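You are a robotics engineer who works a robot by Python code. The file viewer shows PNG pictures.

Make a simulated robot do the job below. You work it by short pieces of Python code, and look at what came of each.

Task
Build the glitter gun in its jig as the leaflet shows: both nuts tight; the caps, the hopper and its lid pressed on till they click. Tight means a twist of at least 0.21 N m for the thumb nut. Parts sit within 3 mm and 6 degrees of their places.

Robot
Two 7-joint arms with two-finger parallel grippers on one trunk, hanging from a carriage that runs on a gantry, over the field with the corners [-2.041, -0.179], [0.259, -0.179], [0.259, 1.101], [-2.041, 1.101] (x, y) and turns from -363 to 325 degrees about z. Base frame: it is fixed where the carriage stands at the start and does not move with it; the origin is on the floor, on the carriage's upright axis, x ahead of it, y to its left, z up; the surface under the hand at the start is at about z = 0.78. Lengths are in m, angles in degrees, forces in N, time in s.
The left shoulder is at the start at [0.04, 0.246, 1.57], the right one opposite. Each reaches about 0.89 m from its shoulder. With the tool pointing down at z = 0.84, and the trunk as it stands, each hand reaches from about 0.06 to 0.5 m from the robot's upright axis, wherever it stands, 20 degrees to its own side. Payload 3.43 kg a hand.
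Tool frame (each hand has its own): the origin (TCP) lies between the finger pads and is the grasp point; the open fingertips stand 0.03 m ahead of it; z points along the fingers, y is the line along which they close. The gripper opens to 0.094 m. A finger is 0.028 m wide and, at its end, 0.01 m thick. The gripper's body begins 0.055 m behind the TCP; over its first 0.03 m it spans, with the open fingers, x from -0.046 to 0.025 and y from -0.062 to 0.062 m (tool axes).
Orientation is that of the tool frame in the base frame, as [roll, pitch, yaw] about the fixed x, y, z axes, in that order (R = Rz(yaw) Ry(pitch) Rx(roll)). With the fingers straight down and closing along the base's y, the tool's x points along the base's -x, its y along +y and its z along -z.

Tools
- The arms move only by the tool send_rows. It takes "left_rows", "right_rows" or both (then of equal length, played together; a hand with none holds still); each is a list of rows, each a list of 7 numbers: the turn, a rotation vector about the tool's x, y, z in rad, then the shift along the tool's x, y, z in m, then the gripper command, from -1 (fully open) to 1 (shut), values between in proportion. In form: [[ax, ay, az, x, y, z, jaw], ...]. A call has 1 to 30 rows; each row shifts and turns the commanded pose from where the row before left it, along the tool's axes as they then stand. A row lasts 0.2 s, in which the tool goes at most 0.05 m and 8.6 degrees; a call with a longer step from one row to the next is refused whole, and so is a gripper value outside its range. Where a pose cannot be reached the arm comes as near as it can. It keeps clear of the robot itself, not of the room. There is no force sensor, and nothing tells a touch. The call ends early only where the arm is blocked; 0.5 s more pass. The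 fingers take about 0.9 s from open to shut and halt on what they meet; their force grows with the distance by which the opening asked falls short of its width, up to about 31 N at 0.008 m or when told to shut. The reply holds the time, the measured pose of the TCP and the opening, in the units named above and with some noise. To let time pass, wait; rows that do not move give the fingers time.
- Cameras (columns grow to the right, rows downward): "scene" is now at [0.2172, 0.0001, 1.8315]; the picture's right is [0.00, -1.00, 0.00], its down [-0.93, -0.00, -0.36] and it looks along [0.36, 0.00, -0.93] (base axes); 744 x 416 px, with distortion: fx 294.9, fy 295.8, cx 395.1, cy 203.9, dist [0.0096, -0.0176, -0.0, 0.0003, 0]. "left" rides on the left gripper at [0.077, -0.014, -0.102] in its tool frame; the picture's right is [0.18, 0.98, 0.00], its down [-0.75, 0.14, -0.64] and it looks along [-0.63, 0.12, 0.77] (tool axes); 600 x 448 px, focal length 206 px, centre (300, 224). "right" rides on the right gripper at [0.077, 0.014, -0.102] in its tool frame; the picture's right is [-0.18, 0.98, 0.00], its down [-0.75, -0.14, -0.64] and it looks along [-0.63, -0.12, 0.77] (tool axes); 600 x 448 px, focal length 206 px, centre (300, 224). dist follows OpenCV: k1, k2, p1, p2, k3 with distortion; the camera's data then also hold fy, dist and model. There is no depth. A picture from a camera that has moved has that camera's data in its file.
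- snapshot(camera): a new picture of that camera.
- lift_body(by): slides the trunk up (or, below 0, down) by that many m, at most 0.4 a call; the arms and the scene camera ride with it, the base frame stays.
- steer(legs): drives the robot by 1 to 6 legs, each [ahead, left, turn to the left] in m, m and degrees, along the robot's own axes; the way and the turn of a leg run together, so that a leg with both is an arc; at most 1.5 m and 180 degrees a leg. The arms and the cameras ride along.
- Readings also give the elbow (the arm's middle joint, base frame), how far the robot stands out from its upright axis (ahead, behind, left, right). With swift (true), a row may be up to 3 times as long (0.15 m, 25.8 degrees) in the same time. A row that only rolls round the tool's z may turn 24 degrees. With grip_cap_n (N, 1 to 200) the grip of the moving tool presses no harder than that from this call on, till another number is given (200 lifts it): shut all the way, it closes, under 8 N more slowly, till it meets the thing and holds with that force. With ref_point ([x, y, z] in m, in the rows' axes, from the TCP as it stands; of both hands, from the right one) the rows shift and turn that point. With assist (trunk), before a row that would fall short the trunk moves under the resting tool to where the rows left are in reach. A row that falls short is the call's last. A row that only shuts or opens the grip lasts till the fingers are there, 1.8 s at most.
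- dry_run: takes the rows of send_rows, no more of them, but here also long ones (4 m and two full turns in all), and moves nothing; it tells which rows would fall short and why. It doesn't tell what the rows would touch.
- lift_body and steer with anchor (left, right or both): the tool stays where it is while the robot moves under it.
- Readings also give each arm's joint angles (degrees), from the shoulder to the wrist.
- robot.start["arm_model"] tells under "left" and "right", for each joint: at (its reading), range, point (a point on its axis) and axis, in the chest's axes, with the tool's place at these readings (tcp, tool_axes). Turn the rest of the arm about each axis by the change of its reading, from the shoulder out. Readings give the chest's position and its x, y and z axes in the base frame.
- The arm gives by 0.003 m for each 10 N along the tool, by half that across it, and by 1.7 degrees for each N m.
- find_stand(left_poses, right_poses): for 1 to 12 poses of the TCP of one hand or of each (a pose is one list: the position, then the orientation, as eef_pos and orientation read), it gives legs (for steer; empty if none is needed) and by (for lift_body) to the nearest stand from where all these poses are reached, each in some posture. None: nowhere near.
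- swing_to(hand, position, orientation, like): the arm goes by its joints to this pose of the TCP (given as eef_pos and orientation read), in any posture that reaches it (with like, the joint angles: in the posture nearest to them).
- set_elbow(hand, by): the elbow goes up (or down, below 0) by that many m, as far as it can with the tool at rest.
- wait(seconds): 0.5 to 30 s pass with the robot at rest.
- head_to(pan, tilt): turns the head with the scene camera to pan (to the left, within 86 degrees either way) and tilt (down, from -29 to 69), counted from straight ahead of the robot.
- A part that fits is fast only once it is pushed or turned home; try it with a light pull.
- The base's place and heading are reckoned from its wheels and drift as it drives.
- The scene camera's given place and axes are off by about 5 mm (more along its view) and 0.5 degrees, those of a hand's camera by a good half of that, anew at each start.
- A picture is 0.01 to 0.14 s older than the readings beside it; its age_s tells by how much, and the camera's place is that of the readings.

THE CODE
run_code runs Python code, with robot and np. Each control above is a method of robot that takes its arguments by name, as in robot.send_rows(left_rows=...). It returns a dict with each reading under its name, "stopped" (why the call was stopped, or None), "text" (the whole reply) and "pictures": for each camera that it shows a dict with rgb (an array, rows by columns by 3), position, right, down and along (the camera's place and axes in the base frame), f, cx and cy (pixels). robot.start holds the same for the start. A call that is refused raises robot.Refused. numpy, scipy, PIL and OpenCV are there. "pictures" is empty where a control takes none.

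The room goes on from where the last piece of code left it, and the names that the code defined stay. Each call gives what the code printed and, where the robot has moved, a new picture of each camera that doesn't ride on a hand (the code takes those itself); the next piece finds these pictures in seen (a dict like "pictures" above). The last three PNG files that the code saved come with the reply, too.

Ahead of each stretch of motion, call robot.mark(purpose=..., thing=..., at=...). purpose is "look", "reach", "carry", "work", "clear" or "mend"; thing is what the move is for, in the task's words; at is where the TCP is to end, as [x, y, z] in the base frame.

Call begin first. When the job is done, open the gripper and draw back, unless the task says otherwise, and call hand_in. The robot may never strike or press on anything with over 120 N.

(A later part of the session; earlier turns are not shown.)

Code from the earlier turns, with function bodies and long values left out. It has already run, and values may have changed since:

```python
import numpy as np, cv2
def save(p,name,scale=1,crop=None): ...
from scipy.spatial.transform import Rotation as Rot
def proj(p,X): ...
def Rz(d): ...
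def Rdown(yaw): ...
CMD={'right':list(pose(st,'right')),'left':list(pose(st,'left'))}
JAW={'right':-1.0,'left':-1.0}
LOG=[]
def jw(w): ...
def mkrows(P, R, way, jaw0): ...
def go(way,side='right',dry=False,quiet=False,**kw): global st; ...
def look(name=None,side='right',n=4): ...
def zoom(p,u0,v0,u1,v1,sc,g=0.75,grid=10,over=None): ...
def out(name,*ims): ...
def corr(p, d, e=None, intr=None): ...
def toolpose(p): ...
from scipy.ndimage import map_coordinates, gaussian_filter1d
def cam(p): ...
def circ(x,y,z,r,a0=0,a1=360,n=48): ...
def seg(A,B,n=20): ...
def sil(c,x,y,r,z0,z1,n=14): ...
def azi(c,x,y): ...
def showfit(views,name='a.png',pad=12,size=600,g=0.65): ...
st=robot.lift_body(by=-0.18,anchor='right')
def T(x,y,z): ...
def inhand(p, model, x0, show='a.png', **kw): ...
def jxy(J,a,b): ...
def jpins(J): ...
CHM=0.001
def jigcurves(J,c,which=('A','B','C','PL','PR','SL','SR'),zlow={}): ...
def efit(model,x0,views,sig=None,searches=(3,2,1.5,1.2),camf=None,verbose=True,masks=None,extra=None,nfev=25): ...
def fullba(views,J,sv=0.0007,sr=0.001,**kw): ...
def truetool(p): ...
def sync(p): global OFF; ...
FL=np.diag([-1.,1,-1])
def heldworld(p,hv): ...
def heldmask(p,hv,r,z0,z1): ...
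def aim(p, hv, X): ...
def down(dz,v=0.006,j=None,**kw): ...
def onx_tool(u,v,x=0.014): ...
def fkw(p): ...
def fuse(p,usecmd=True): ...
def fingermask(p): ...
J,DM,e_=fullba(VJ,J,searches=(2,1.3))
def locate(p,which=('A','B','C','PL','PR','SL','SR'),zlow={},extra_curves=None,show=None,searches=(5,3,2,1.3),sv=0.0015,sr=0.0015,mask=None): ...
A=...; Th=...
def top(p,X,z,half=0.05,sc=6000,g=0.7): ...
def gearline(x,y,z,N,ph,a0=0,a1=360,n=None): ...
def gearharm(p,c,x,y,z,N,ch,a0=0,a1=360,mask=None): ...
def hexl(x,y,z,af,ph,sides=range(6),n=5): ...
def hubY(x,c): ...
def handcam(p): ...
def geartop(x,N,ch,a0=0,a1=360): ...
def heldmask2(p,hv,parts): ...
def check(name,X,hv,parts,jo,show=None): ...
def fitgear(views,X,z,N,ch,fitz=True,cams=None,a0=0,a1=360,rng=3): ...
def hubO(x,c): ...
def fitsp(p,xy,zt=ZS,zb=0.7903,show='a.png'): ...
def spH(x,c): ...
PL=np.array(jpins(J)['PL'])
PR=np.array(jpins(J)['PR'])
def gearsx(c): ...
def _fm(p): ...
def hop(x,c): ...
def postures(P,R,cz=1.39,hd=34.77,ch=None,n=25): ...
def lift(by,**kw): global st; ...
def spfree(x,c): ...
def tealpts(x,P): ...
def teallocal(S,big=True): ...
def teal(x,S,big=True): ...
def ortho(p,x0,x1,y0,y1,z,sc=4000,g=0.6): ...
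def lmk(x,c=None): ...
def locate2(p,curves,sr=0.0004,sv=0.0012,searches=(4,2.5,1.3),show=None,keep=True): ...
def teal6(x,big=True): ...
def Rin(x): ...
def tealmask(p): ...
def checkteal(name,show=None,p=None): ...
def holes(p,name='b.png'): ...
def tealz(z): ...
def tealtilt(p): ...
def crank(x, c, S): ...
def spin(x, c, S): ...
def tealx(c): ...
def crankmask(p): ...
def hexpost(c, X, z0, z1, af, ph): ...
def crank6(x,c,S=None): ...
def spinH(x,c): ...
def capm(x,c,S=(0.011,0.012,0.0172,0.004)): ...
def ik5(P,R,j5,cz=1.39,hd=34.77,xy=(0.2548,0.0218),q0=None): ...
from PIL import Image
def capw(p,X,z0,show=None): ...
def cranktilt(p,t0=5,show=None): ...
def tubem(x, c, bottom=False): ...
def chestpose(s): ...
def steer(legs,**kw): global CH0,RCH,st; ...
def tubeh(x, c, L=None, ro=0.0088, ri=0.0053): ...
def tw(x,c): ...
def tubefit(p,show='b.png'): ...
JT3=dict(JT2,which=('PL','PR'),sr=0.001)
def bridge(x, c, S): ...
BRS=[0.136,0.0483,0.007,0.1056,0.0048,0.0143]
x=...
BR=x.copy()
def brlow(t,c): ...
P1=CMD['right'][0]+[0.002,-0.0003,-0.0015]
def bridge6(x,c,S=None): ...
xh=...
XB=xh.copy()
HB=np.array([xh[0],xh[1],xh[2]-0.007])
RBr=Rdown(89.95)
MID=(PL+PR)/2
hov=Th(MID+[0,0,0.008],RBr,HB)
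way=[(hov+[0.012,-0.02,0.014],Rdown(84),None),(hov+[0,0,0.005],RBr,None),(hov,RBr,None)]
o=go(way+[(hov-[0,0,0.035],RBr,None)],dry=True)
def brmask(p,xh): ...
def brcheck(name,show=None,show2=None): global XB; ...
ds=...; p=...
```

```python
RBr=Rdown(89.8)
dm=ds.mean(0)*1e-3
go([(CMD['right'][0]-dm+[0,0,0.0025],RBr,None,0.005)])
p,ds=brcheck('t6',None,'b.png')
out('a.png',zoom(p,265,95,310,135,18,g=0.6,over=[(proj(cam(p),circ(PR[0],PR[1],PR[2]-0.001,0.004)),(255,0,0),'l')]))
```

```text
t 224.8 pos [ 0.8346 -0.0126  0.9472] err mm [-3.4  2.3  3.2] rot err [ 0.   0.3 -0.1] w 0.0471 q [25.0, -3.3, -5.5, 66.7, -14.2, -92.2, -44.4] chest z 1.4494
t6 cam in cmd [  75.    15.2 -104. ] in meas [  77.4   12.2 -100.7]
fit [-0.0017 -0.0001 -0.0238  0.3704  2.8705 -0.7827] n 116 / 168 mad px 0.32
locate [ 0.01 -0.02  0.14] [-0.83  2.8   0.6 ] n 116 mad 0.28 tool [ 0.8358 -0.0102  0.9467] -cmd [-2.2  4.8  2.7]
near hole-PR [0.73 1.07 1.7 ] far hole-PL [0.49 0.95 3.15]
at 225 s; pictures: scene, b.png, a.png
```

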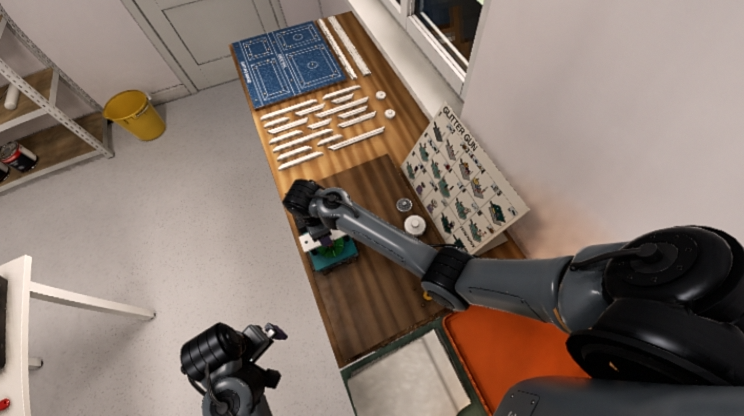

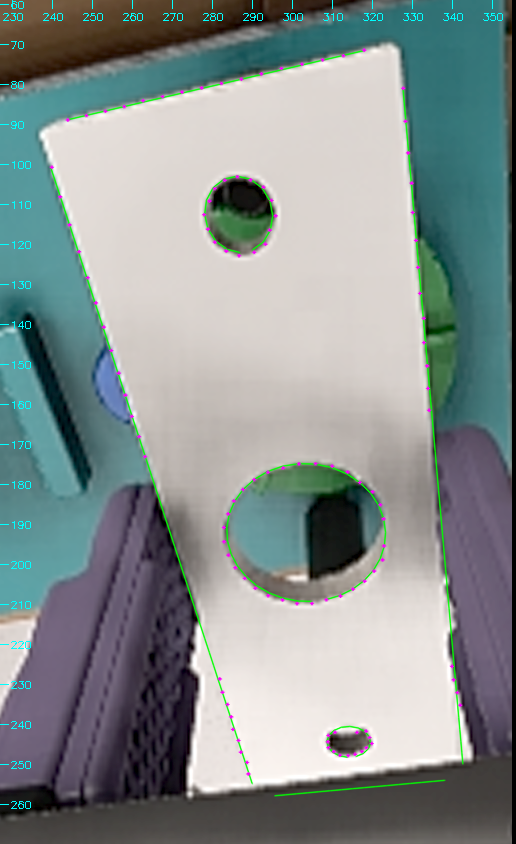

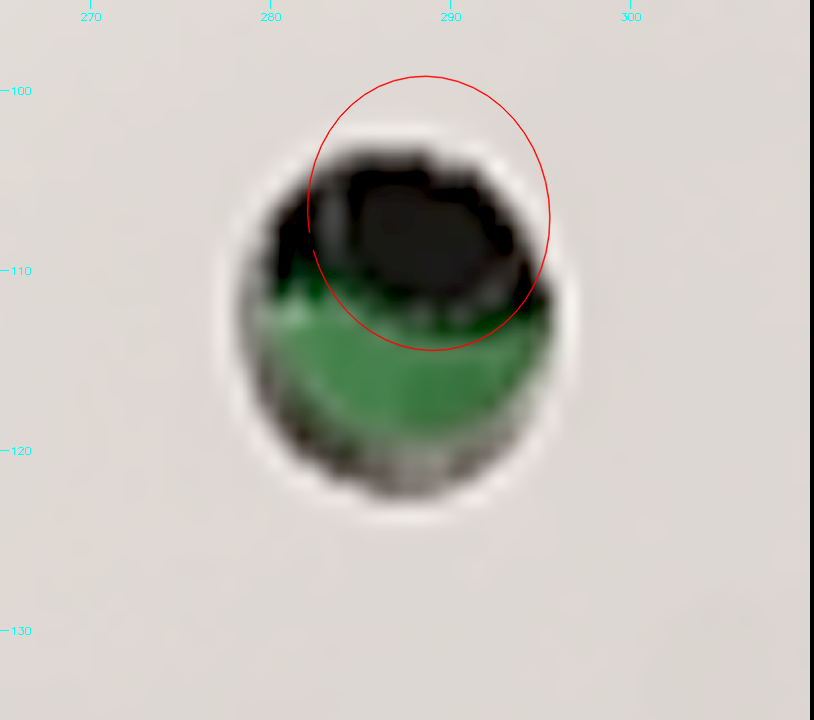

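```python
P0=CMD['right'][0]+[-0.0006,-0.0011,0]
go([(P0+[0,0,-0.0005],RBr,None),(P0+[0,0,-0.009],RBr,None,0.003)])
p,ds=brcheck('t7',None,'b.png')
```

```text
t 225.9 pos [ 0.8335 -0.0124  0.9382] err mm [-3.9  3.6  3.2] rot err [ 0.   0.3 -0.1] w 0.0471 q [25.0, -3.0, -5.8, 65.5, -14.1, -90.8, -44.3] chest z 1.4495
t7 cam in cmd [  73.7   17.9 -105.9] in meas [  77.4   14.4 -102.6]
fit [-0.0017 -0.0001 -0.024   0.328   2.4428 -0.549 ] n 117 / 168 mad px 0.35
locate [ 0.01 -0.01  0.04] [ 2.1   1.92 -1.11] n 116 mad 0.23 tool [ 0.8353 -0.0108  0.9379] -cmd [-2.1  5.2  2.9]
near hole-PR [ 0.24  0.39 -7.04] far hole-PL [ 0.06  0.27 -6.01]
at 226 s; pictures: scene, b.png
```

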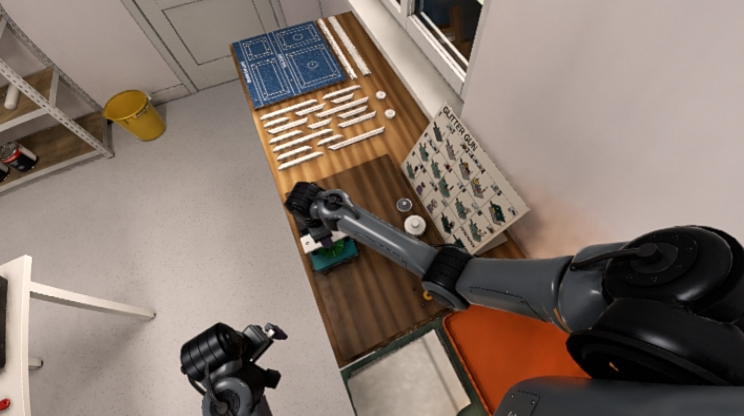

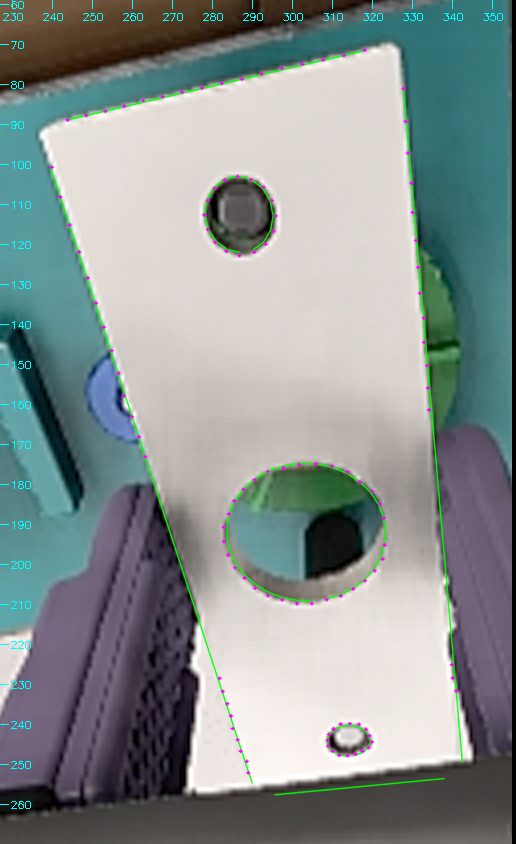

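```python
down(0.0188,0.005)
p,ds=brcheck('t8',None,None)
V_={q['name']:q for q in LOG}
ims=[]
for n,X in [('p2',(0.715,-0.207)),('q2',(0.715,-0.207)),('s2',(0.715,-0.207)),('q2',(0.574,-0.222)),('s2',(0.574,-0.222)),('e1',(0.574,-0.222))]:
    q=V_[n]; uv=np.round(proj(cam(q),np.array([[*X,0.80]]))[0]); ims.append(zoom(q,uv[0]-40,uv[1]-40,uv[0]+40,uv[1]+40,6,g=0.5))
Image.fromarray(np.vstack([np.hstack(ims[:3]),np.hstack(ims[3:])])).save('a.png')
```

```text
t 227.0 pos [ 0.8336 -0.0131  0.9203] err mm [-3.8  2.9  4.1] rot err [-0.2  0.1 -0. ] w 0.0471 q [25.5, -2.6, -6.9, 62.1, -13.7, -87.8, -44.0] chest z 1.4495
t8 cam in cmd [  72.3   18.1 -106.6] in meas [  75.6   14.5 -102.2]
fit [-0.0017  0.     -0.0239  0.3539  1.8313 -1.1704] n 114 / 168 mad px 0.31
locate [ 0.04 -0.01  0.04] [1.8  1.66 0.12] n 114 mad 0.43 tool [ 0.835  -0.0101  0.9207] -cmd [-2.4  5.9  4.5]
near hole-PR [ -0.13   1.02 -24.5 ] far hole-PL [ -0.26   0.9  -22.79]
at 227 s; pictures: scene, a.png
```

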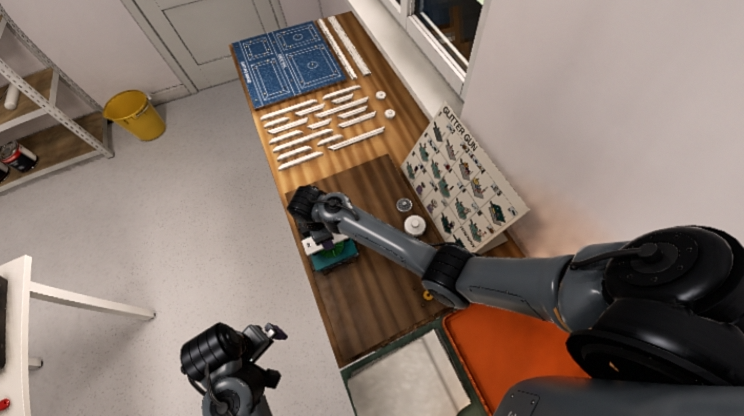

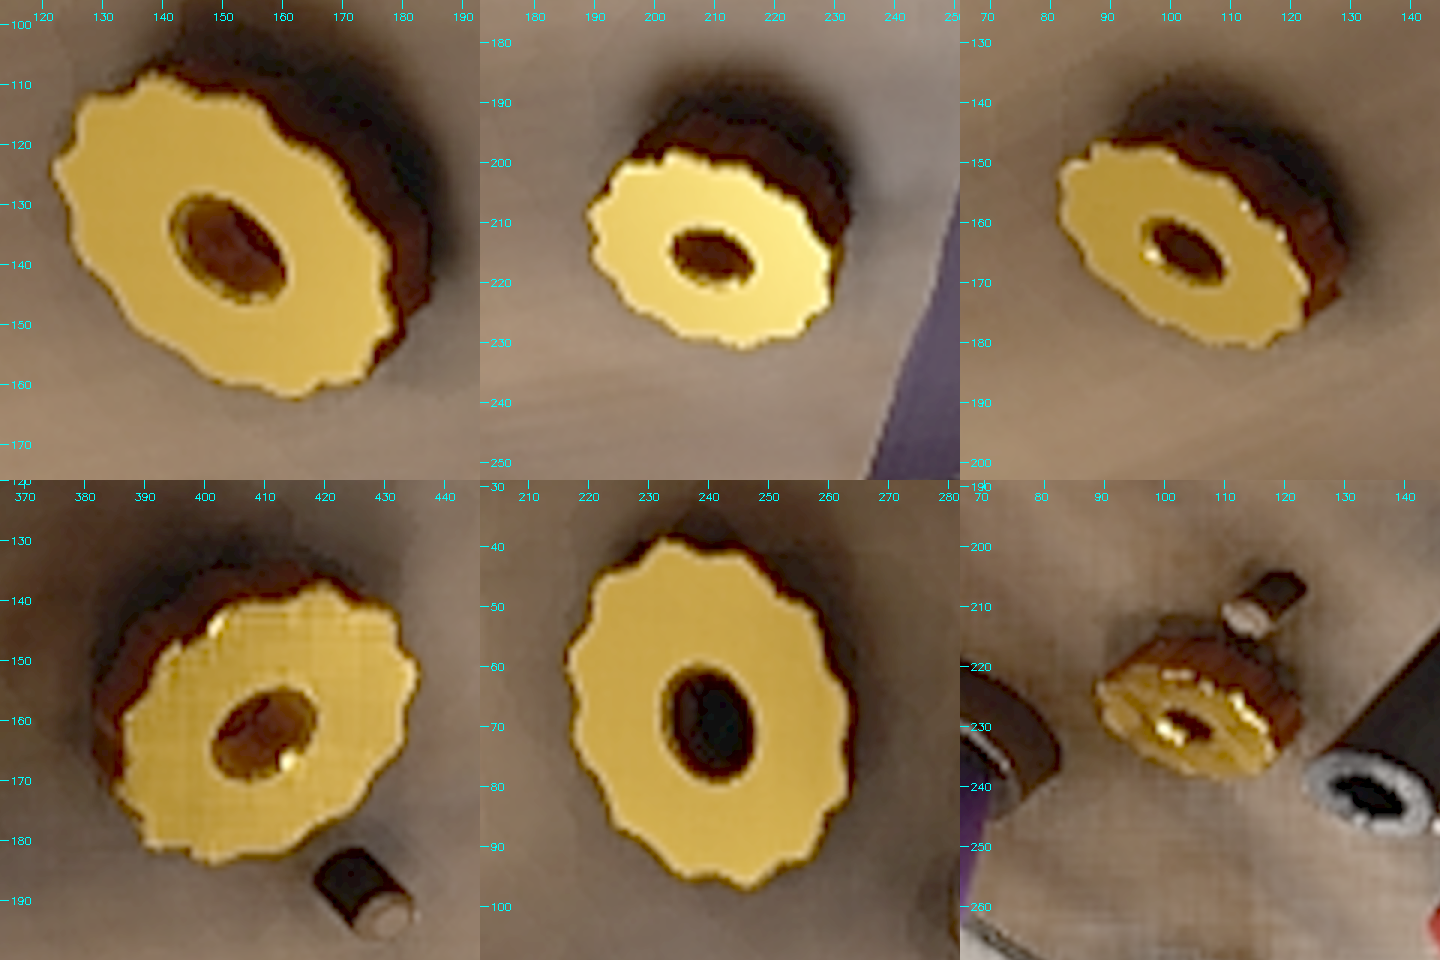

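```python
go([(CMD['right'][0]+[0,-0.0005,-0.0018],None,None)])
robot.mark(purpose='clear',thing='white bridge',at=[A[0],A[1],0.96])
P0=CMD['right'][0].copy()
go([(P0,None,jw(0.062)),(P0,None,None),(P0+[0,0,0.042],None,None,0.021)])
p=look('t9',n=6)
def brw(p,x=None):
    x=[A[0],A[1],0.895,90.1,0,0] if x is None else x
    R=Rz(x[3]); pts=np.array([[sx*0.069,sy*0.025,z] for sx in(-1,1) for sy in(-1,1) for z in(0,-0.007)])@R.T+x[:3]
    m=np.zeros((448,600),np.uint8); cv2.fillConvexPoly(m,cv2.convexHull(np.round(proj(corr(p,DM),pts)).astype(np.int32)),1); return cv2.dilate(m,np.ones((9,9),np.uint8))>0
p['mask']=brw(p); locate(p,**dict(JT3,zlow={'PL':0.897,'PR':0.897}))
BW=efit(bridge6,[A[0],A[1],0.895,90.1,0,0],[p],masks=[_fm(p)],searches=(4,2,1.2),sig=[.002,.002,.003,2,2,2]); showfit([p],'b.png',size=900)
YCH=[0.6,0.5,-0.9]
def nutm(x,c,S):
    # x: centre x,y, top z, lobe phase deg ; S: r0, amplitude, hole radius
    a=np.radians((np.arange(96)+.5)*3.75); r_=S[0]+S[1]*np.cos(12*a); ph=np.radians(x[3])
    return [(np.stack([x[0]+r_*np.cos(a+ph),x[1]+r_*np.sin(a+ph),np.full(96,x[2])],1),dict(ch=[0.5,0.6,-0.3])),(circ(x[0],x[1],x[2],S[2],n=24),dict(ch=[0.5,0.6,-0.3]))]
def nutfit(vs,X,S=None,free=False,**kw):
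    best=None
    for ph in (0,7.5,15,22.5):
        if free: x=efit(lambda x,c:nutm(x[:4],c,x[4:]),[*X,ph,0.0153,0.0006,0.005],vs,masks=[_fm(q) for q in vs],searches=(4,2,1.2),verbose=False,**kw)
        else: x=efit(lambda x,c:nutm(x,c,S),[*X,ph],vs,masks=[_fm(q) for q in vs],searches=(4,2,1.2),verbose=False,**kw)
        if free and x[5]<0: x[5]*=-1; x[3]+=15
        x[3]%=30
        if best is None or efit.cost<best[0]: best=(efit.cost,x,efit.over,efit.mad)
    efit.over=best[2]; print('nut',np.round(best[1],5),'mad',round(best[3],2)); return best[1]
for n,X in [('p2',(0.715,-0.207)),('q2',(0.715,-0.207)),('s2',(0.715,-0.207)),('q2',(0.574,-0.222)),('s1',(0.574,-0.222)),('s2',(0.574,-0.222))]:
    nutfit([V_[n]],[*X,0.802],free=True,sig=[.003,.003,.0001,30,.002,.001,.001])
showfit([V_['s2']],'a.png')
vs=[V_[n] for n in('p1','p2','q1','q2')]
nutfit(vs,[0.715,-0.207,0.802],free=True); nutfit(vs,[0.574,-0.222,0.802],free=True)
```

```text
t 227.4 pos [ 0.8341 -0.0131  0.9203] err mm [-3.3  3.4  5.9] rot err [-0.3  0.2 -0. ] w 0.0471 q [25.5, -2.6, -6.8, 62.0, -13.7, -87.8, -44.0] chest z 1.4496
t 229.2 pos [ 0.8322 -0.014   0.9619] err mm [-5.2  2.5  5.5] rot err [ 0.2 -0.   0. ] w 0.0617 q [24.3, -3.6, -4.8, 69.8, -15.0, -94.3, -44.1] chest z 1.4494
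t9 cam in cmd [  73.2   18.5 -104.8] in meas [ 75.4  13.3 -99.6]
locate [0.01 0.   0.04] [ 1.58  1.83 -0.26] n 113 mad 0.26 tool [ 0.8348 -0.0106  0.9594] -cmd [-2.6  5.9  3. ]
fit [ 0.8356 -0.012   0.8961 89.6771  0.4604  1.7869] n 158 / 168 mad px 0.35
nut [ 0.71518 -0.20652  0.802    2.50535  0.0147   0.00035  0.00522] mad 0.27
nut [ 0.71578 -0.20591  0.802   10.08899  0.01533  0.00048  0.005  ] mad 0.23
nut [ 0.7161  -0.20682  0.802   12.89508  0.01458  0.0004   0.00457] mad 0.27
nut [ 0.57213 -0.22101  0.802   15.6249   0.01439  0.00052  0.0052 ] mad 0.16
nut [ 0.57362 -0.22144  0.802   18.48114  0.01447  0.00011  0.00505] mad 0.24
nut [ 0.57439 -0.22194  0.802    9.77532  0.0144   0.00028  0.00511] mad 0.27
nut [ 0.71517 -0.20634  0.80258  6.13474  0.01488  0.00039  0.00505] mad 0.46
nut [ 0.57293 -0.2218   0.80361 16.18116  0.01424  0.00049  0.00508] mad 0.34
at 229 s; pictures: scene, b.png, a.png
```

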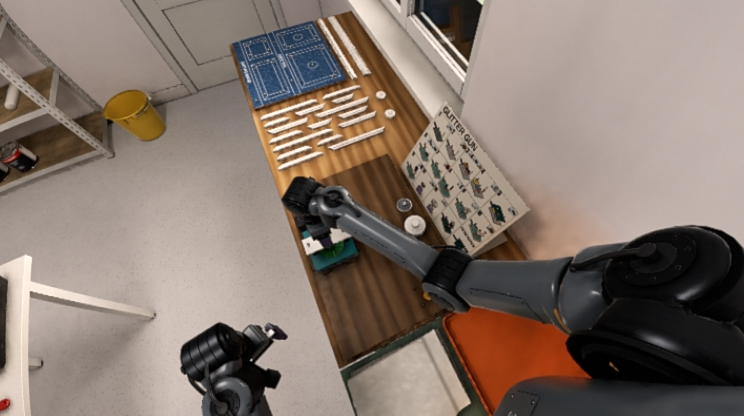

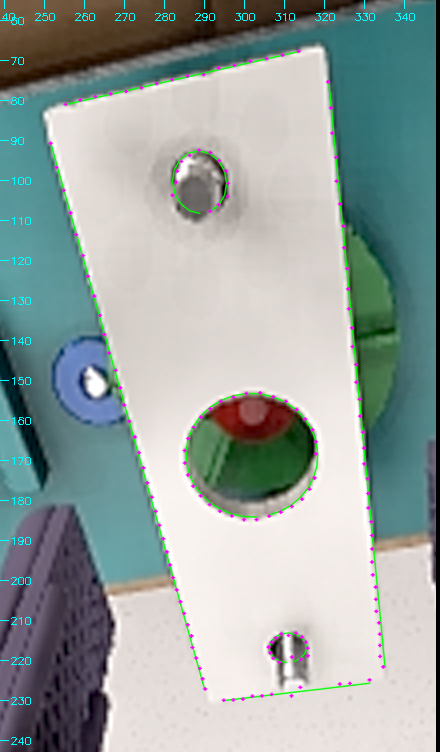

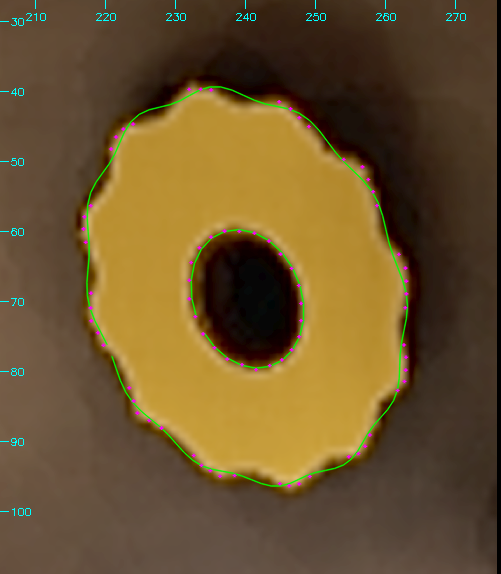

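```python
def polar(p,X,z,c=None,r0=0.012,r1=0.018,n=240):
    c=cam(p) if c is None else c
    a=np.radians(np.arange(n)*360/n); rr=np.linspace(r0,r1,61)
    P=np.stack([X[0]+np.outer(np.cos(a),rr),X[1]+np.outer(np.sin(a),rr),np.full((n,61),z)],-1)
    uv=proj(c,P.reshape(-1,3)).reshape(n,61,2); im=p['rgbf']@np.array([0.4,0.6,0],np.float32)
    I=map_coordinates(im,[uv[...,1]-.5,uv[...,0]-.5],order=3,mode='nearest'); g=-gaussian_filter1d(I,2.5,axis=1,order=1)
    return a,rr[g.argmax(1)],I
ims=[]
for n,X in [('p2',(0.7152,-0.2065)),('q2',(0.7158,-0.2059)),('q2',(0.5721,-0.221)),('s2',(0.5744,-0.2219))]:
    a,r_,I=polar(V_[n],X,0.802); F_=np.fft.rfft(r_)/len(r_)*2; k=6+np.abs(F_[6:30]).argmax()
    print(n,'mean r',r_.mean().round(5),'max',np.percentile(r_,95).round(5),'lobes',k,'amp',np.abs(F_[k]).round(5),'phase',(np.degrees(-np.angle(F_[k]))/k%(360/k)).round(1))
    ims.append(top(V_[n],X,0.802,half=0.02,sc=9000,g=0.6))
out('a.png',*ims)
```

```text
p2 mean r 0.01439 max 0.0152 lobes 12 amp 0.00058 phase 19.7
q2 mean r 0.01447 max 0.0152 lobes 12 amp 0.00053 phase 19.5
q2 mean r 0.01445 max 0.0153 lobes 12 amp 0.00056 phase 15.8
s2 mean r 0.01427 max 0.0149 lobes 12 amp 0.00053 phase 16.4
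at 229 s; pictures: a.png
```

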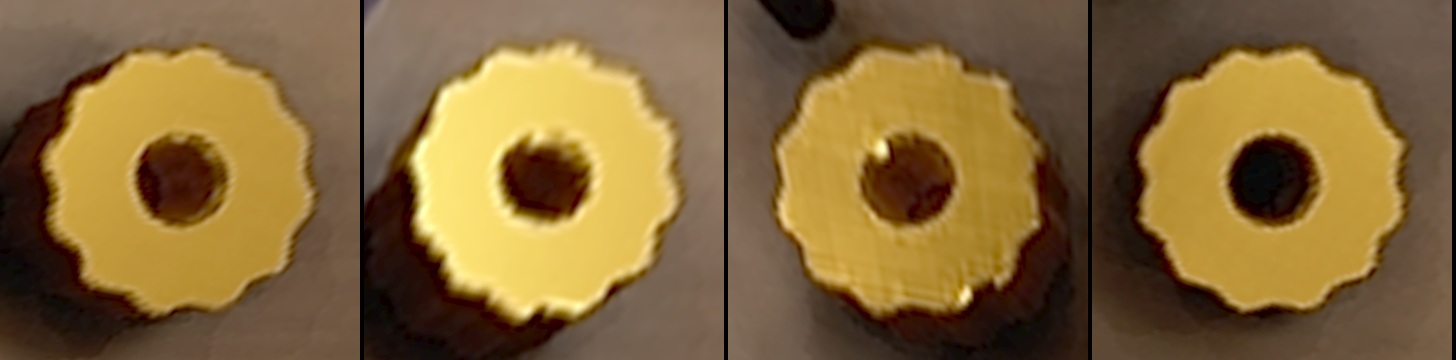

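```python
def dry(way):
    rows,_,_,_=mkrows(*CMD['right'],way,JAW['right']); o=robot.dry_run(right_rows=rows); print(len(rows),o['text']); return o
OFF=np.array([-0.003,0.003,0.002])
for y0 in (184.6,214.6):
  for Pp in (PR,PL):
    way=[(T(0.715,-0.207,0.866),Rdown(y0),None,0.3,170),(T(0.715,-0.207,0.823),None,None,0.3),(T(Pp[0],Pp[1],0.955),None,None,0.4),(T(Pp[0],Pp[1],0.94),None,None,0.3)]
    way+=[(T(Pp[0],Pp[1],0.935),Rdown(y0-a),None,0.3,31) for a in range(30,391,30)]
    print(y0,Pp[1].round(3),end=' '); dry(way)
```

```text
184.6 -0.066 17 every row is in reach
184.6 0.04 17 right hand would fall short: row 17 (row 17: the arm would meet the robot's body; short by 0.0 m and 9.0 degrees; another posture of the arm reaches the last pose; with assist the robot looks for a place from which the rows are in reach)
214.6 -0.066 17 every row is in reach
214.6 0.04 17 every row is in reach
at 229 s; pictures: scene
```

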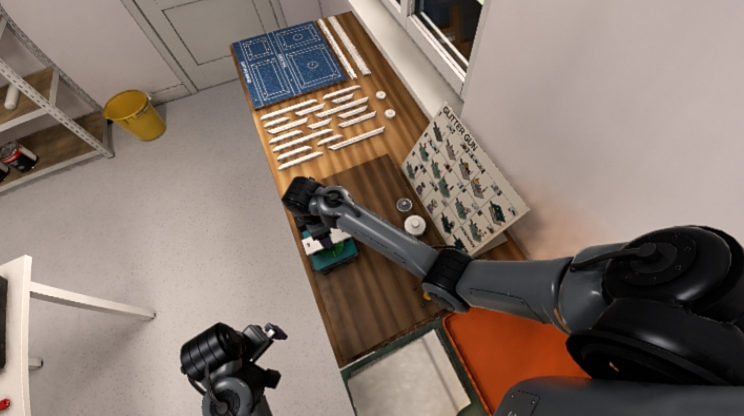

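```python
N1=np.array([0.7155,-0.2063]); RN=Rdown(184.6)
robot.mark(purpose='reach',thing='first thumb nut',at=[N1[0],N1[1],0.823])
go([(T(0.79,-0.105,0.955),Rdown(130),jw(0.044)),(T(N1[0],N1[1],0.862),RN,None)])
p=look('u1'); fuse(p); save(p,'h.png',2)
NS_=[0.0144,0.00055,0.0051]
def nutfit(p,X,z,ph,hand=False,sz=0.0003,show=None,sxy=0.004):
    c=handcam(p) if hand else cam(p); x=np.array([X[0],X[1],z,ph])
    def m(x,c): 
        k=nutm(x,c,NS_); return k
    x=efit(m,x,[p],camf=lambda x,i,p:c,masks=[_fm(p)],searches=(5,3,2,1.2),sig=[sxy,sxy,sz,10],verbose=False)
    print(p['name'],'nut',np.round(x,4),'n',efit.n,'mad',round(efit.mad,2))
    if show: showfit([p],show)
    return x
x=nutfit(p,N1,0.8025,19.6,show='a.png')
```

```text
t 232.3 pos [ 0.7133 -0.2056  0.8643] err mm [-5.2  3.7  4.3] rot err [ 0.09  0.11 -0.  ] w 0.0439 q [-3.2, 5.9, 12.0, 88.4, -62.8, -82.5, -108.9] chest z 1.4493
u1 cam in cmd [  72.3    9.8 -103. ] in meas [ 77.1  13.8 -98.9]
fused [ 0.7142 -0.206   0.8614] spread [1.4 1.8 2.4]
u1 nut [ 0.7157 -0.2059  0.8024 19.1051] n 119 mad 0.39
at 232 s; pictures: scene, h.png, a.png
```

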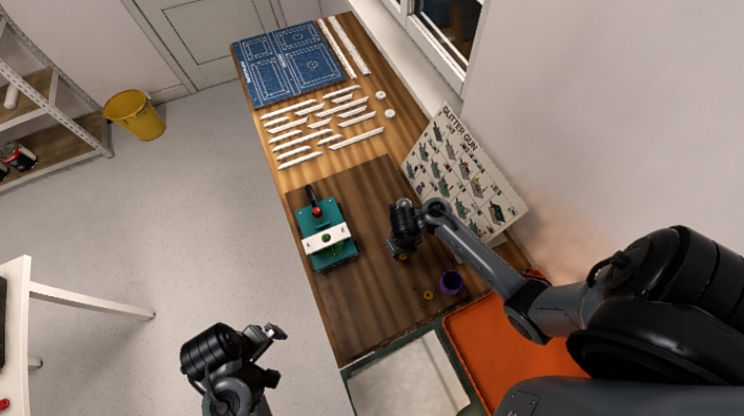

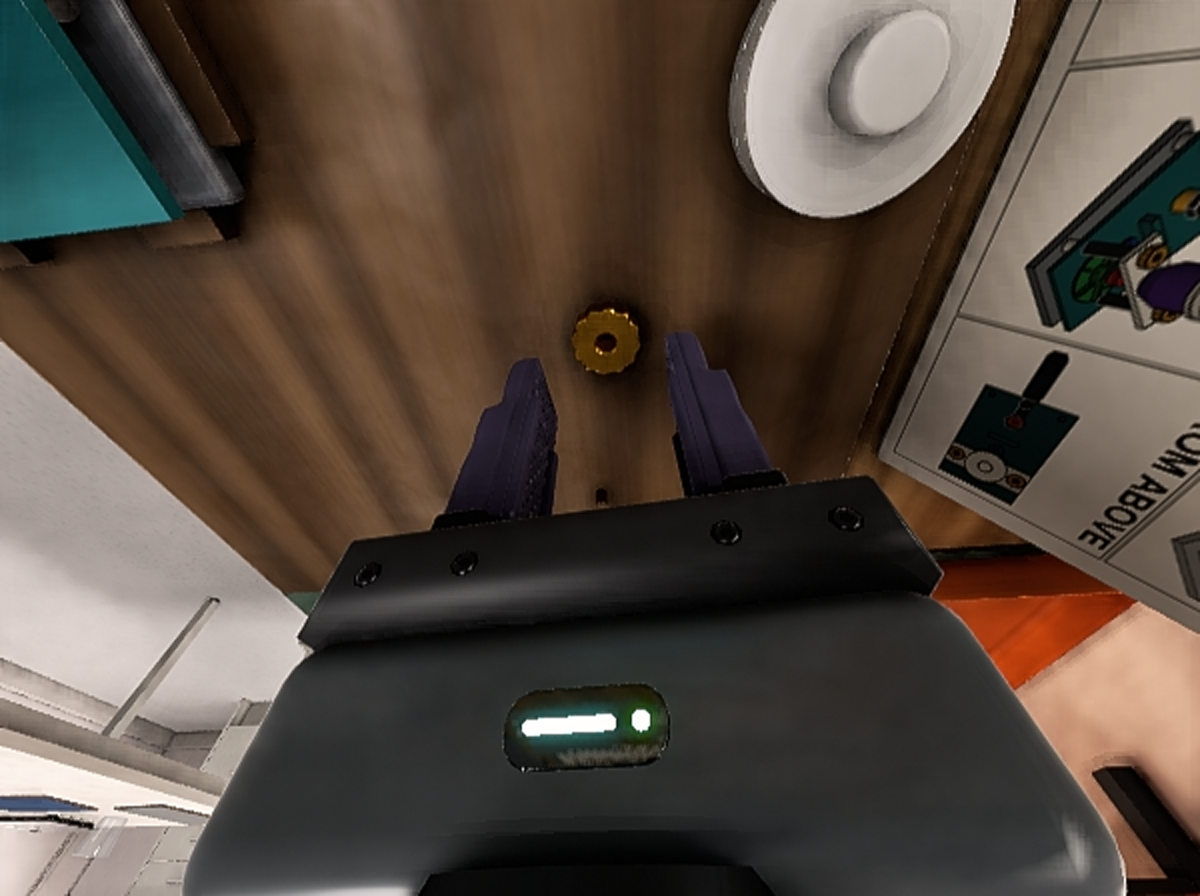

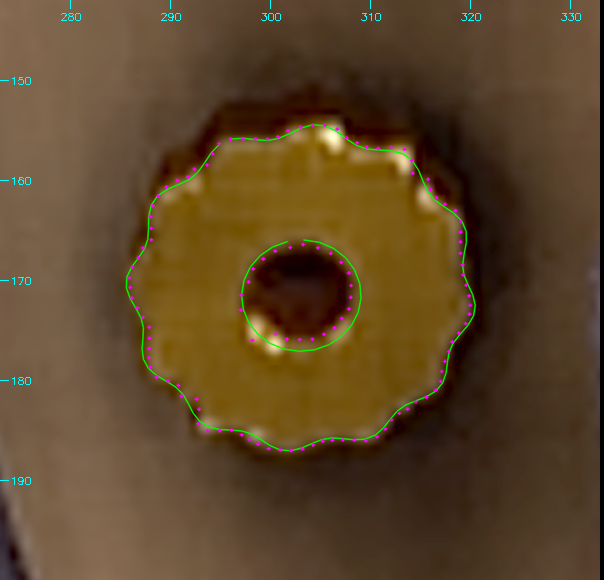

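```python
CO=np.array([-0.004,0.003,0.003]); fuse(p); x=nutfit(p,x[:2],0.8025,19.6); N1=x[:2].copy()
go([(T(N1[0],N1[1],0.8238),RN,None,0.02)])
p=look('u2'); fuse(p)
xn=nutfit(p,[0,0],-0.0213,15,hand=True,sz=0.002,show='a.png')
out('b.png',zoom(p,270,160,340,225,12,g=0.45))
```

```text
fused [ 0.7137 -0.2054  0.8628] spread [0.5 0.7 0.9]
u1 nut [ 0.7147 -0.2052  0.8028 19.3538] n 119 mad 0.44
t 233.2 pos [ 0.7146 -0.2054  0.8239] err mm [-5.   3.7  2.9] rot err [ 0.08  0.31 -0.3 ] w 0.0439 q [-2.5, 13.3, 1.5, 81.6, -52.8, -72.9, -109.0] chest z 1.4493
u2 cam in cmd [  72.1   10.2 -104.5] in meas [  76.2   13.7 -102. ]
fused [ 0.7149 -0.2054  0.8241] spread [0.8 0.5 0.3]
u2 nut [ 0.0006  0.0009 -0.0202 15.1011] n 116 mad 0.27
at 233 s; pictures: scene, a.png, b.png
```

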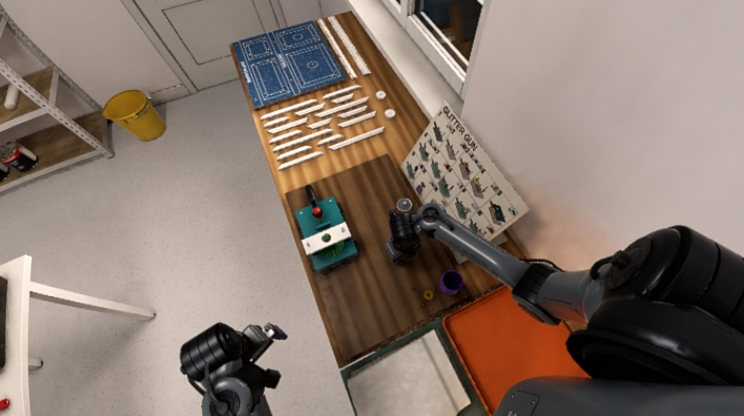

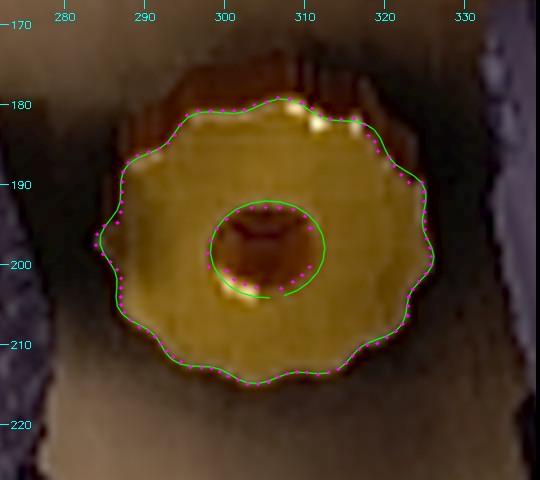

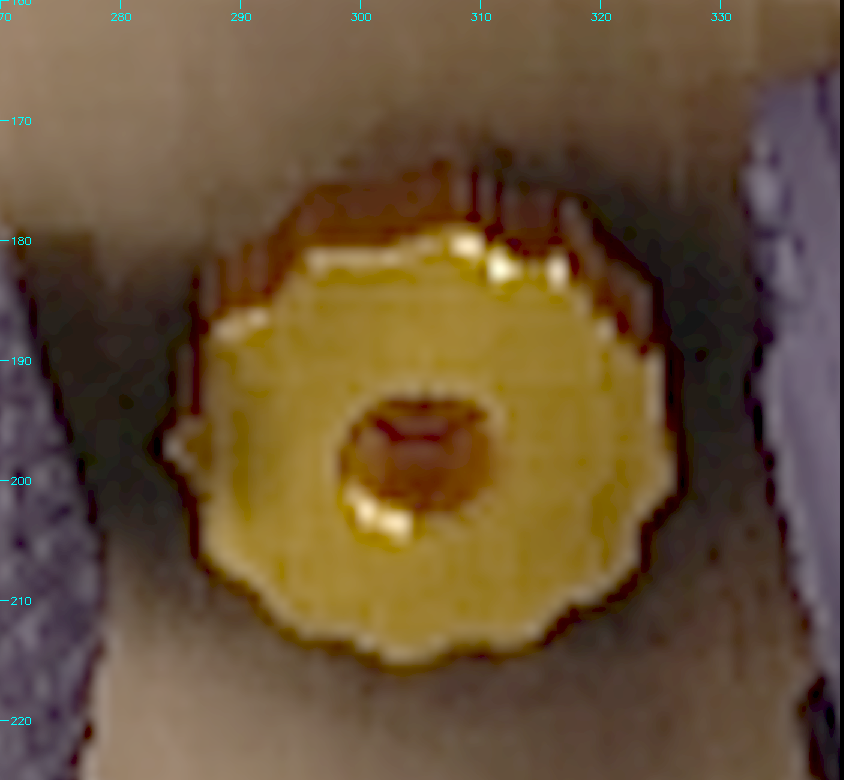

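```python
P1=CMD['right'][0]+RN@FL@np.array([0.0008,0.0008,0])
go([(P1,None,1.0),(P1,None,1.0)],grip_cap_n=20)
p=look('u3'); fuse(p)
xn=nutfit(p,[0,0],-0.0208,15,hand=True,sz=0.002,show='a.png'); print('top world',heldworld(p,xn[:3]))
NT=0.012; HN=np.array([xn[0],xn[1],xn[2]-NT]); NUTP=[(0.0155,0,NT)]
robot.mark(purpose='carry',thing='first thumb nut',at=[PR[0],PR[1],0.94])
OFF=np.array([-0.003,0.005,0.003]); P0=CMD['right'][0].copy()
hov=Th(PR+[0,0,0.008],RN,HN)
way=[(P0+[0.004,0.004,0.03],None,None),(hov+[-0.035,-0.04,0.008],RN,None),(hov+[0,0,0.005],RN,None),(hov,RN,None)]
o=go(way,dry=True)
def jigx(c):
    return tealx(c)
def ncheck(name,Pp,show=None,show2=None,fitn=True):
    global xn
    p=look(name,n=6)
    if fitn: xn=nutfit(p,xn[:2],xn[2],xn[3],hand=True,sz=0.0015,sxy=0.001,show=show2)
    hv=np.array([xn[0],xn[1],xn[2]-NT]); p['mask']=brw(p)|heldmask2(p,hv,NUTP)
    mb=heldmask2(p,hv,NUTP)
    locate(p,**dict(JT3,which=()),show=show)
    d=(heldworld(p,hv)-Pp)*1e3; print('nut bottom - post top',np.round(d,2)); return p,d
if 'every row' in o['text']:
    go(way); p,d=ncheck('u4',PR,'b.png','a.png'); save(p,'h.png',2)
```

```text
t 234.3 pos [ 0.714  -0.2056  0.8242] err mm [-4.8  4.4  3.2] rot err [ 0.18  0.31 -0.3 ] w 0.0283 q [-2.6, 13.3, 1.6, 81.7, -52.8, -72.8, -108.9] chest z 1.4493
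u3 cam in cmd [  74.4   11.6 -103.8] in meas [  78.4   15.6 -101.1]
fused [ 0.715  -0.2063  0.824 ] spread [0.7 0.9 0.3]
u3 nut [-0.0003  0.0002 -0.0188 15.4502] n 78 mad 0.21
top world [ 0.71531946 -0.20641108  0.80518293]
8 rows: every row is in reach
t 236.4 pos [ 0.8313 -0.0665  0.9541] err mm [-6.3  3.9  4.8] rot err [ 0.18  0.31 -0.3 ] w 0.0283 q [24.6, -1.4, 8.0, 68.4, -57.7, -95.2, -108.7] chest z 1.4485
u4 cam in cmd [  71.9   11.1 -104.4] in meas [  77.4   14.7 -100.1]
u4 nut [ 0.0011 -0.0002 -0.021  14.5005] n 76 mad 0.28
locate [-0.   -0.01  0.03] [2.48 1.63 0.33] n 39 mad 0.12 tool [ 0.8346 -0.0656  0.9524] -cmd [-3.   4.9  3.1]
nut bottom - post top [-1.54  0.21  5.87]
at 236 s; pictures: scene, a.png, b.png, h.png
```

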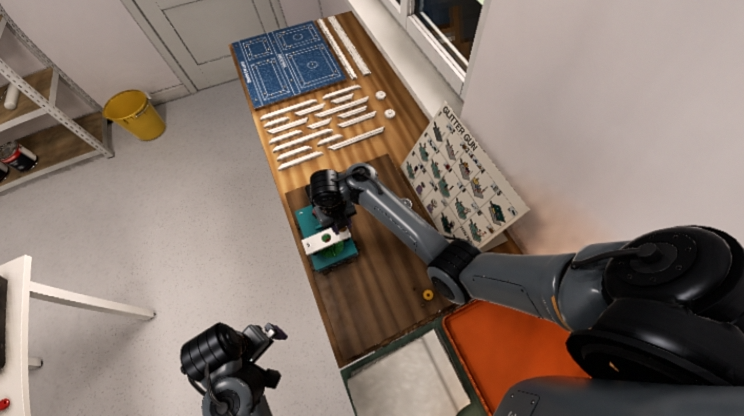

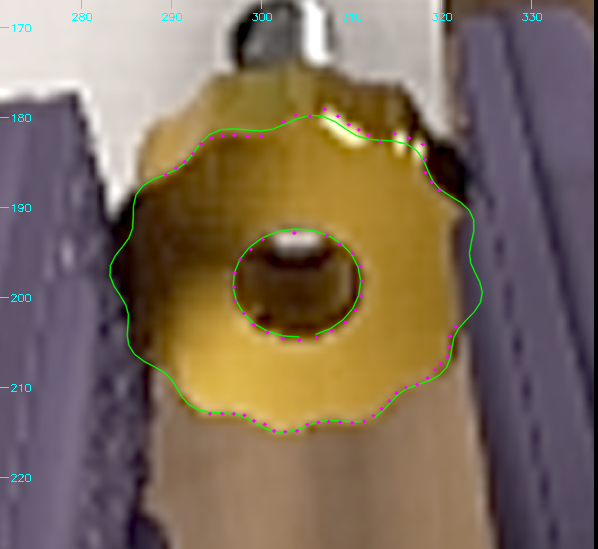

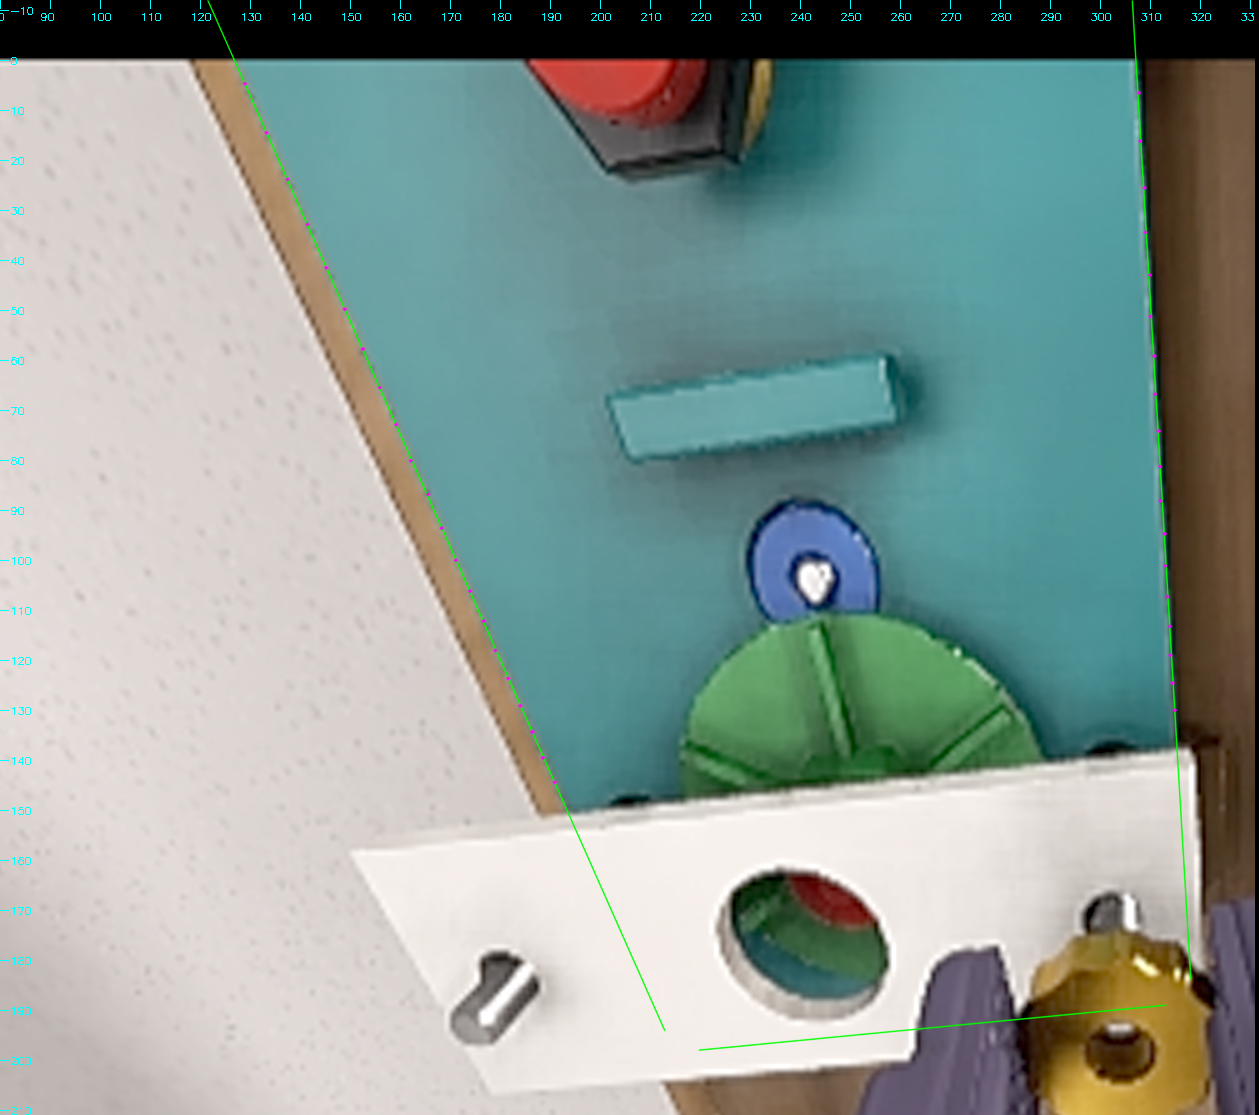

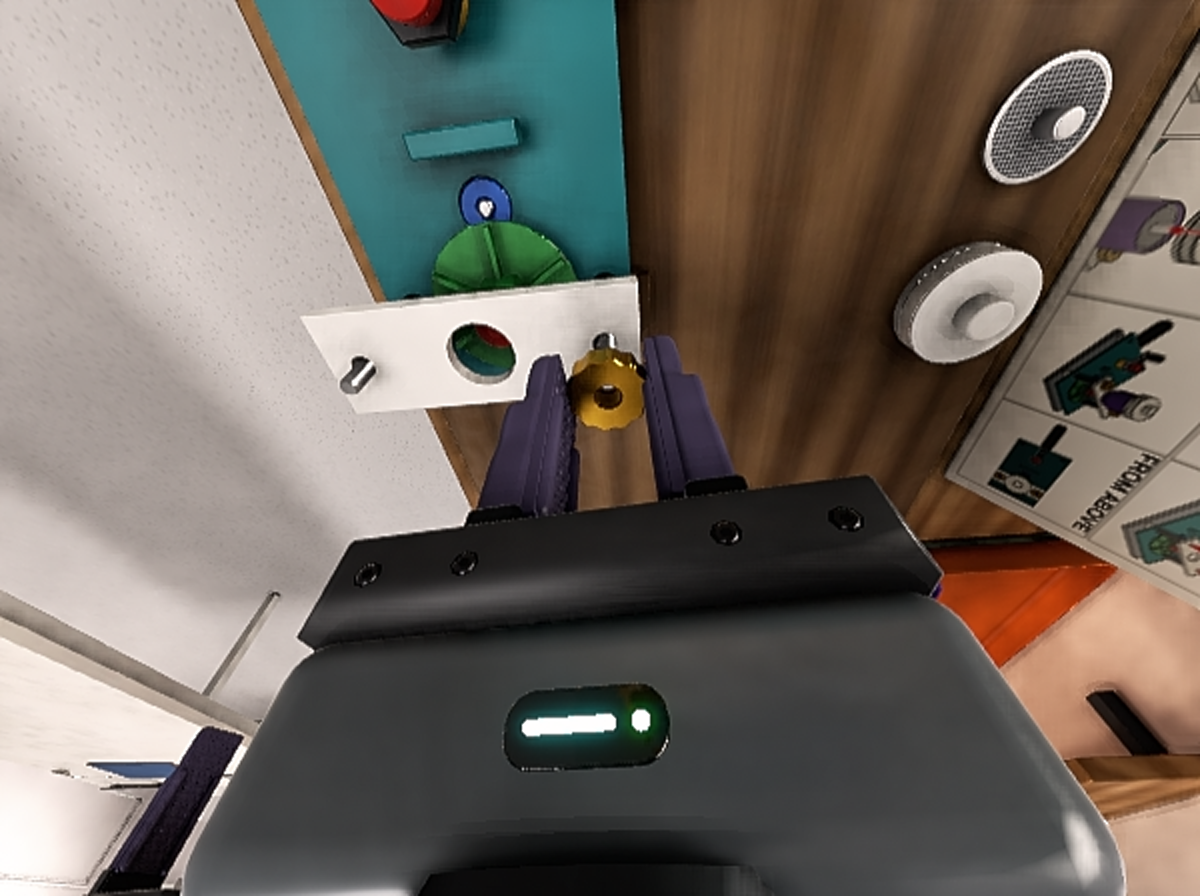

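```python
def nutfull(x,c):
    # x: X,Y,ztop,phase,thickness
    o=nutm(x[:4],c,NS_); az=azi(c,x[0],x[1]); a=np.radians(az+np.linspace(-55,55,30)); r_=NS_[0]+NS_[1]*np.cos(12*(a-np.radians(x[3])))
    o.append(np.stack([x[0]+r_*np.cos(a),x[1]+r_*np.sin(a),np.full(30,x[2]-x[4])],1)); return o
V_={q['name']:q for q in LOG}
for n in ('u2','u3','u4'):
    q=V_[n]; x=inhand(q,nutfull,[0.001,0,-0.0215,15,0.012],masks=[_fm(q)],searches=(3,2,1.2),sig=[.003,.003,.005,10,.005],extra=lambda x:np.array([(x[2]-x[4]+0.0337)/0.00005]),show='a.png')
XN=x.copy()
BWP=[A[0],A[1],0.8955,90.11]
def locb(p,show=None,held=None,nuts=(),verbose=True):
    # locate the hand from teal edges, posts and the bridge (whose small play is fitted too)
    m=_fm(p).copy()
    if held is not None: m|=held
    mb=brw(p); Pc=toolpose(p)[0]
    def vis(c,k,mask):
        uv=proj(c,k); ok=(uv[:,0]>3)&(uv[:,0]<597)&(uv[:,1]>3)&(uv[:,1]<445); i=np.clip(uv.astype(int),0,[599,447]); return ok&~mask[i[:,1],i[:,0]]
    s0=np.mean([np.zeros(3),p['meas'][0]-Pc],0)*0+np.mean([p['meas'][0]-Pc+[0.0015,0.002,-0.0005],p['cmd'][0]+OFF-Pc],0)
    c0=corr(p,DM,np.r_[0,0,0,s0]); mn=np.zeros_like(m)
    for Pp,zt in nuts:
        mm=np.zeros(m.shape,np.uint8); cv2.fillConvexPoly(mm,cv2.convexHull(np.round(proj(c0,np.vstack([circ(Pp[0],Pp[1],z,0.017) for z in(0.895,zt)]))).astype(np.int32)),1); mn|=mm>0
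    mt=mb|m|mn
    for Pp in(PL,PR):
        mm=np.zeros(m.shape,np.uint8); cv2.fillConvexPoly(mm,cv2.convexHull(np.round(proj(c0,np.vstack([circ(Pp[0],Pp[1],z,0.011) for z in(0.829,0.888)]))).astype(np.int32)),1); mt|=mm>0
    tk=[]
    for k,o in tealx(c0):
        if len(k)>=10 and np.linalg.norm(k[0]-k[-1])>0.03: k=seg(k[0],k[-1],80)
        v=vis(c0,k,mt); idx=np.flatnonzero(v)
        for run in np.split(idx,np.flatnonzero(np.diff(idx)>1)+1):
            if len(run)>=4: tk.append((k[run],o))
    def model(x,c):
        b=bridge([BWP[0]+x[6],BWP[1]+x[7],BWP[2]+x[9],BWP[3]+x[8]],c,BRS); o=tk+b[:4]+b[6:]
        for Pp in(PL,PR):
            zl=[zt for P_,zt in nuts if P_ is Pp]; a=azi(c0,Pp[0],Pp[1])
            if not zl: o+=sil(c,Pp[0],Pp[1],0.004,0.898,Pp[2]-0.002,12)
            o.append(circ(Pp[0],Pp[1],Pp[2]-CHM,0.004,a+120,a+240,10))
        return o
    e=efit(model,np.r_[0,0,0,s0,0,0,0,0],[p],sig=[0.001]*3+[0.002]*3+[0.0006,0.0006,0.4,0.0006],camf=lambda x,i,p:corr(p,DM,x[:6]),verbose=False,masks=[m|(mn&False)],searches=(5,3,2,1.3))
    p['e']=e[:6]; p['br']=e[6:]
    if verbose: print('locb',np.round(np.degrees(e[:3]),2),np.round(e[3:6]*1e3,2),'bridge',np.round(e[6:]*[1e3,1e3,1,1e3],2),'n',efit.n,'mad',round(efit.mad,2),'tool',np.round(truetool(p)[0],4),'-cmd',np.round((truetool(p)[0]-p['cmd'][0])*1e3,1))
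    if show: showfit([p],show,size=1300)
    return sync(p)
o_=OFF.copy(); OFF=np.array([-0.0026,0.0059,0.003]); locb(V_['t9']); OFF=o_
NT=XN[4]; HN=np.array([XN[0],XN[1],XN[2]-NT]); NUTP=[(0.0155,0,NT)]
locb(p,'b.png',held=heldmask2(p,HN,NUTP)); print((heldworld(p,HN)-PR)*1e3)
```

```text
fit [ 0.0005  0.0009 -0.0201 15.1251  0.0136] n 120 / 150 mad px 0.28
fit [-0.0003  0.0002 -0.0189 15.465   0.0148] n 79 / 150 mad px 0.23
fit [ 0.0026 -0.0004 -0.0231 14.7905  0.0106] n 105 / 150 mad px 0.27
locb [-0.07 -0.02  0.06] [ 1.45  2.1  -0.13] bridge [ 0.69  0.76 -0.45  0.3 ] n 416 mad 0.27 tool [ 0.8347 -0.0105  0.9594] -cmd [-2.7  6.   3. ]
locb [-0.07  0.06 -0.01] [0.28 1.84 0.79] bridge [ 0.19  0.87 -0.15  0.53] n 207 mad 0.22 tool [ 0.8323 -0.0654  0.9529] -cmd [-5.3  5.   3.6]
[-5.39131058  0.37181601  5.7183358 ]
at 236 s; pictures: a.png, b.png
```

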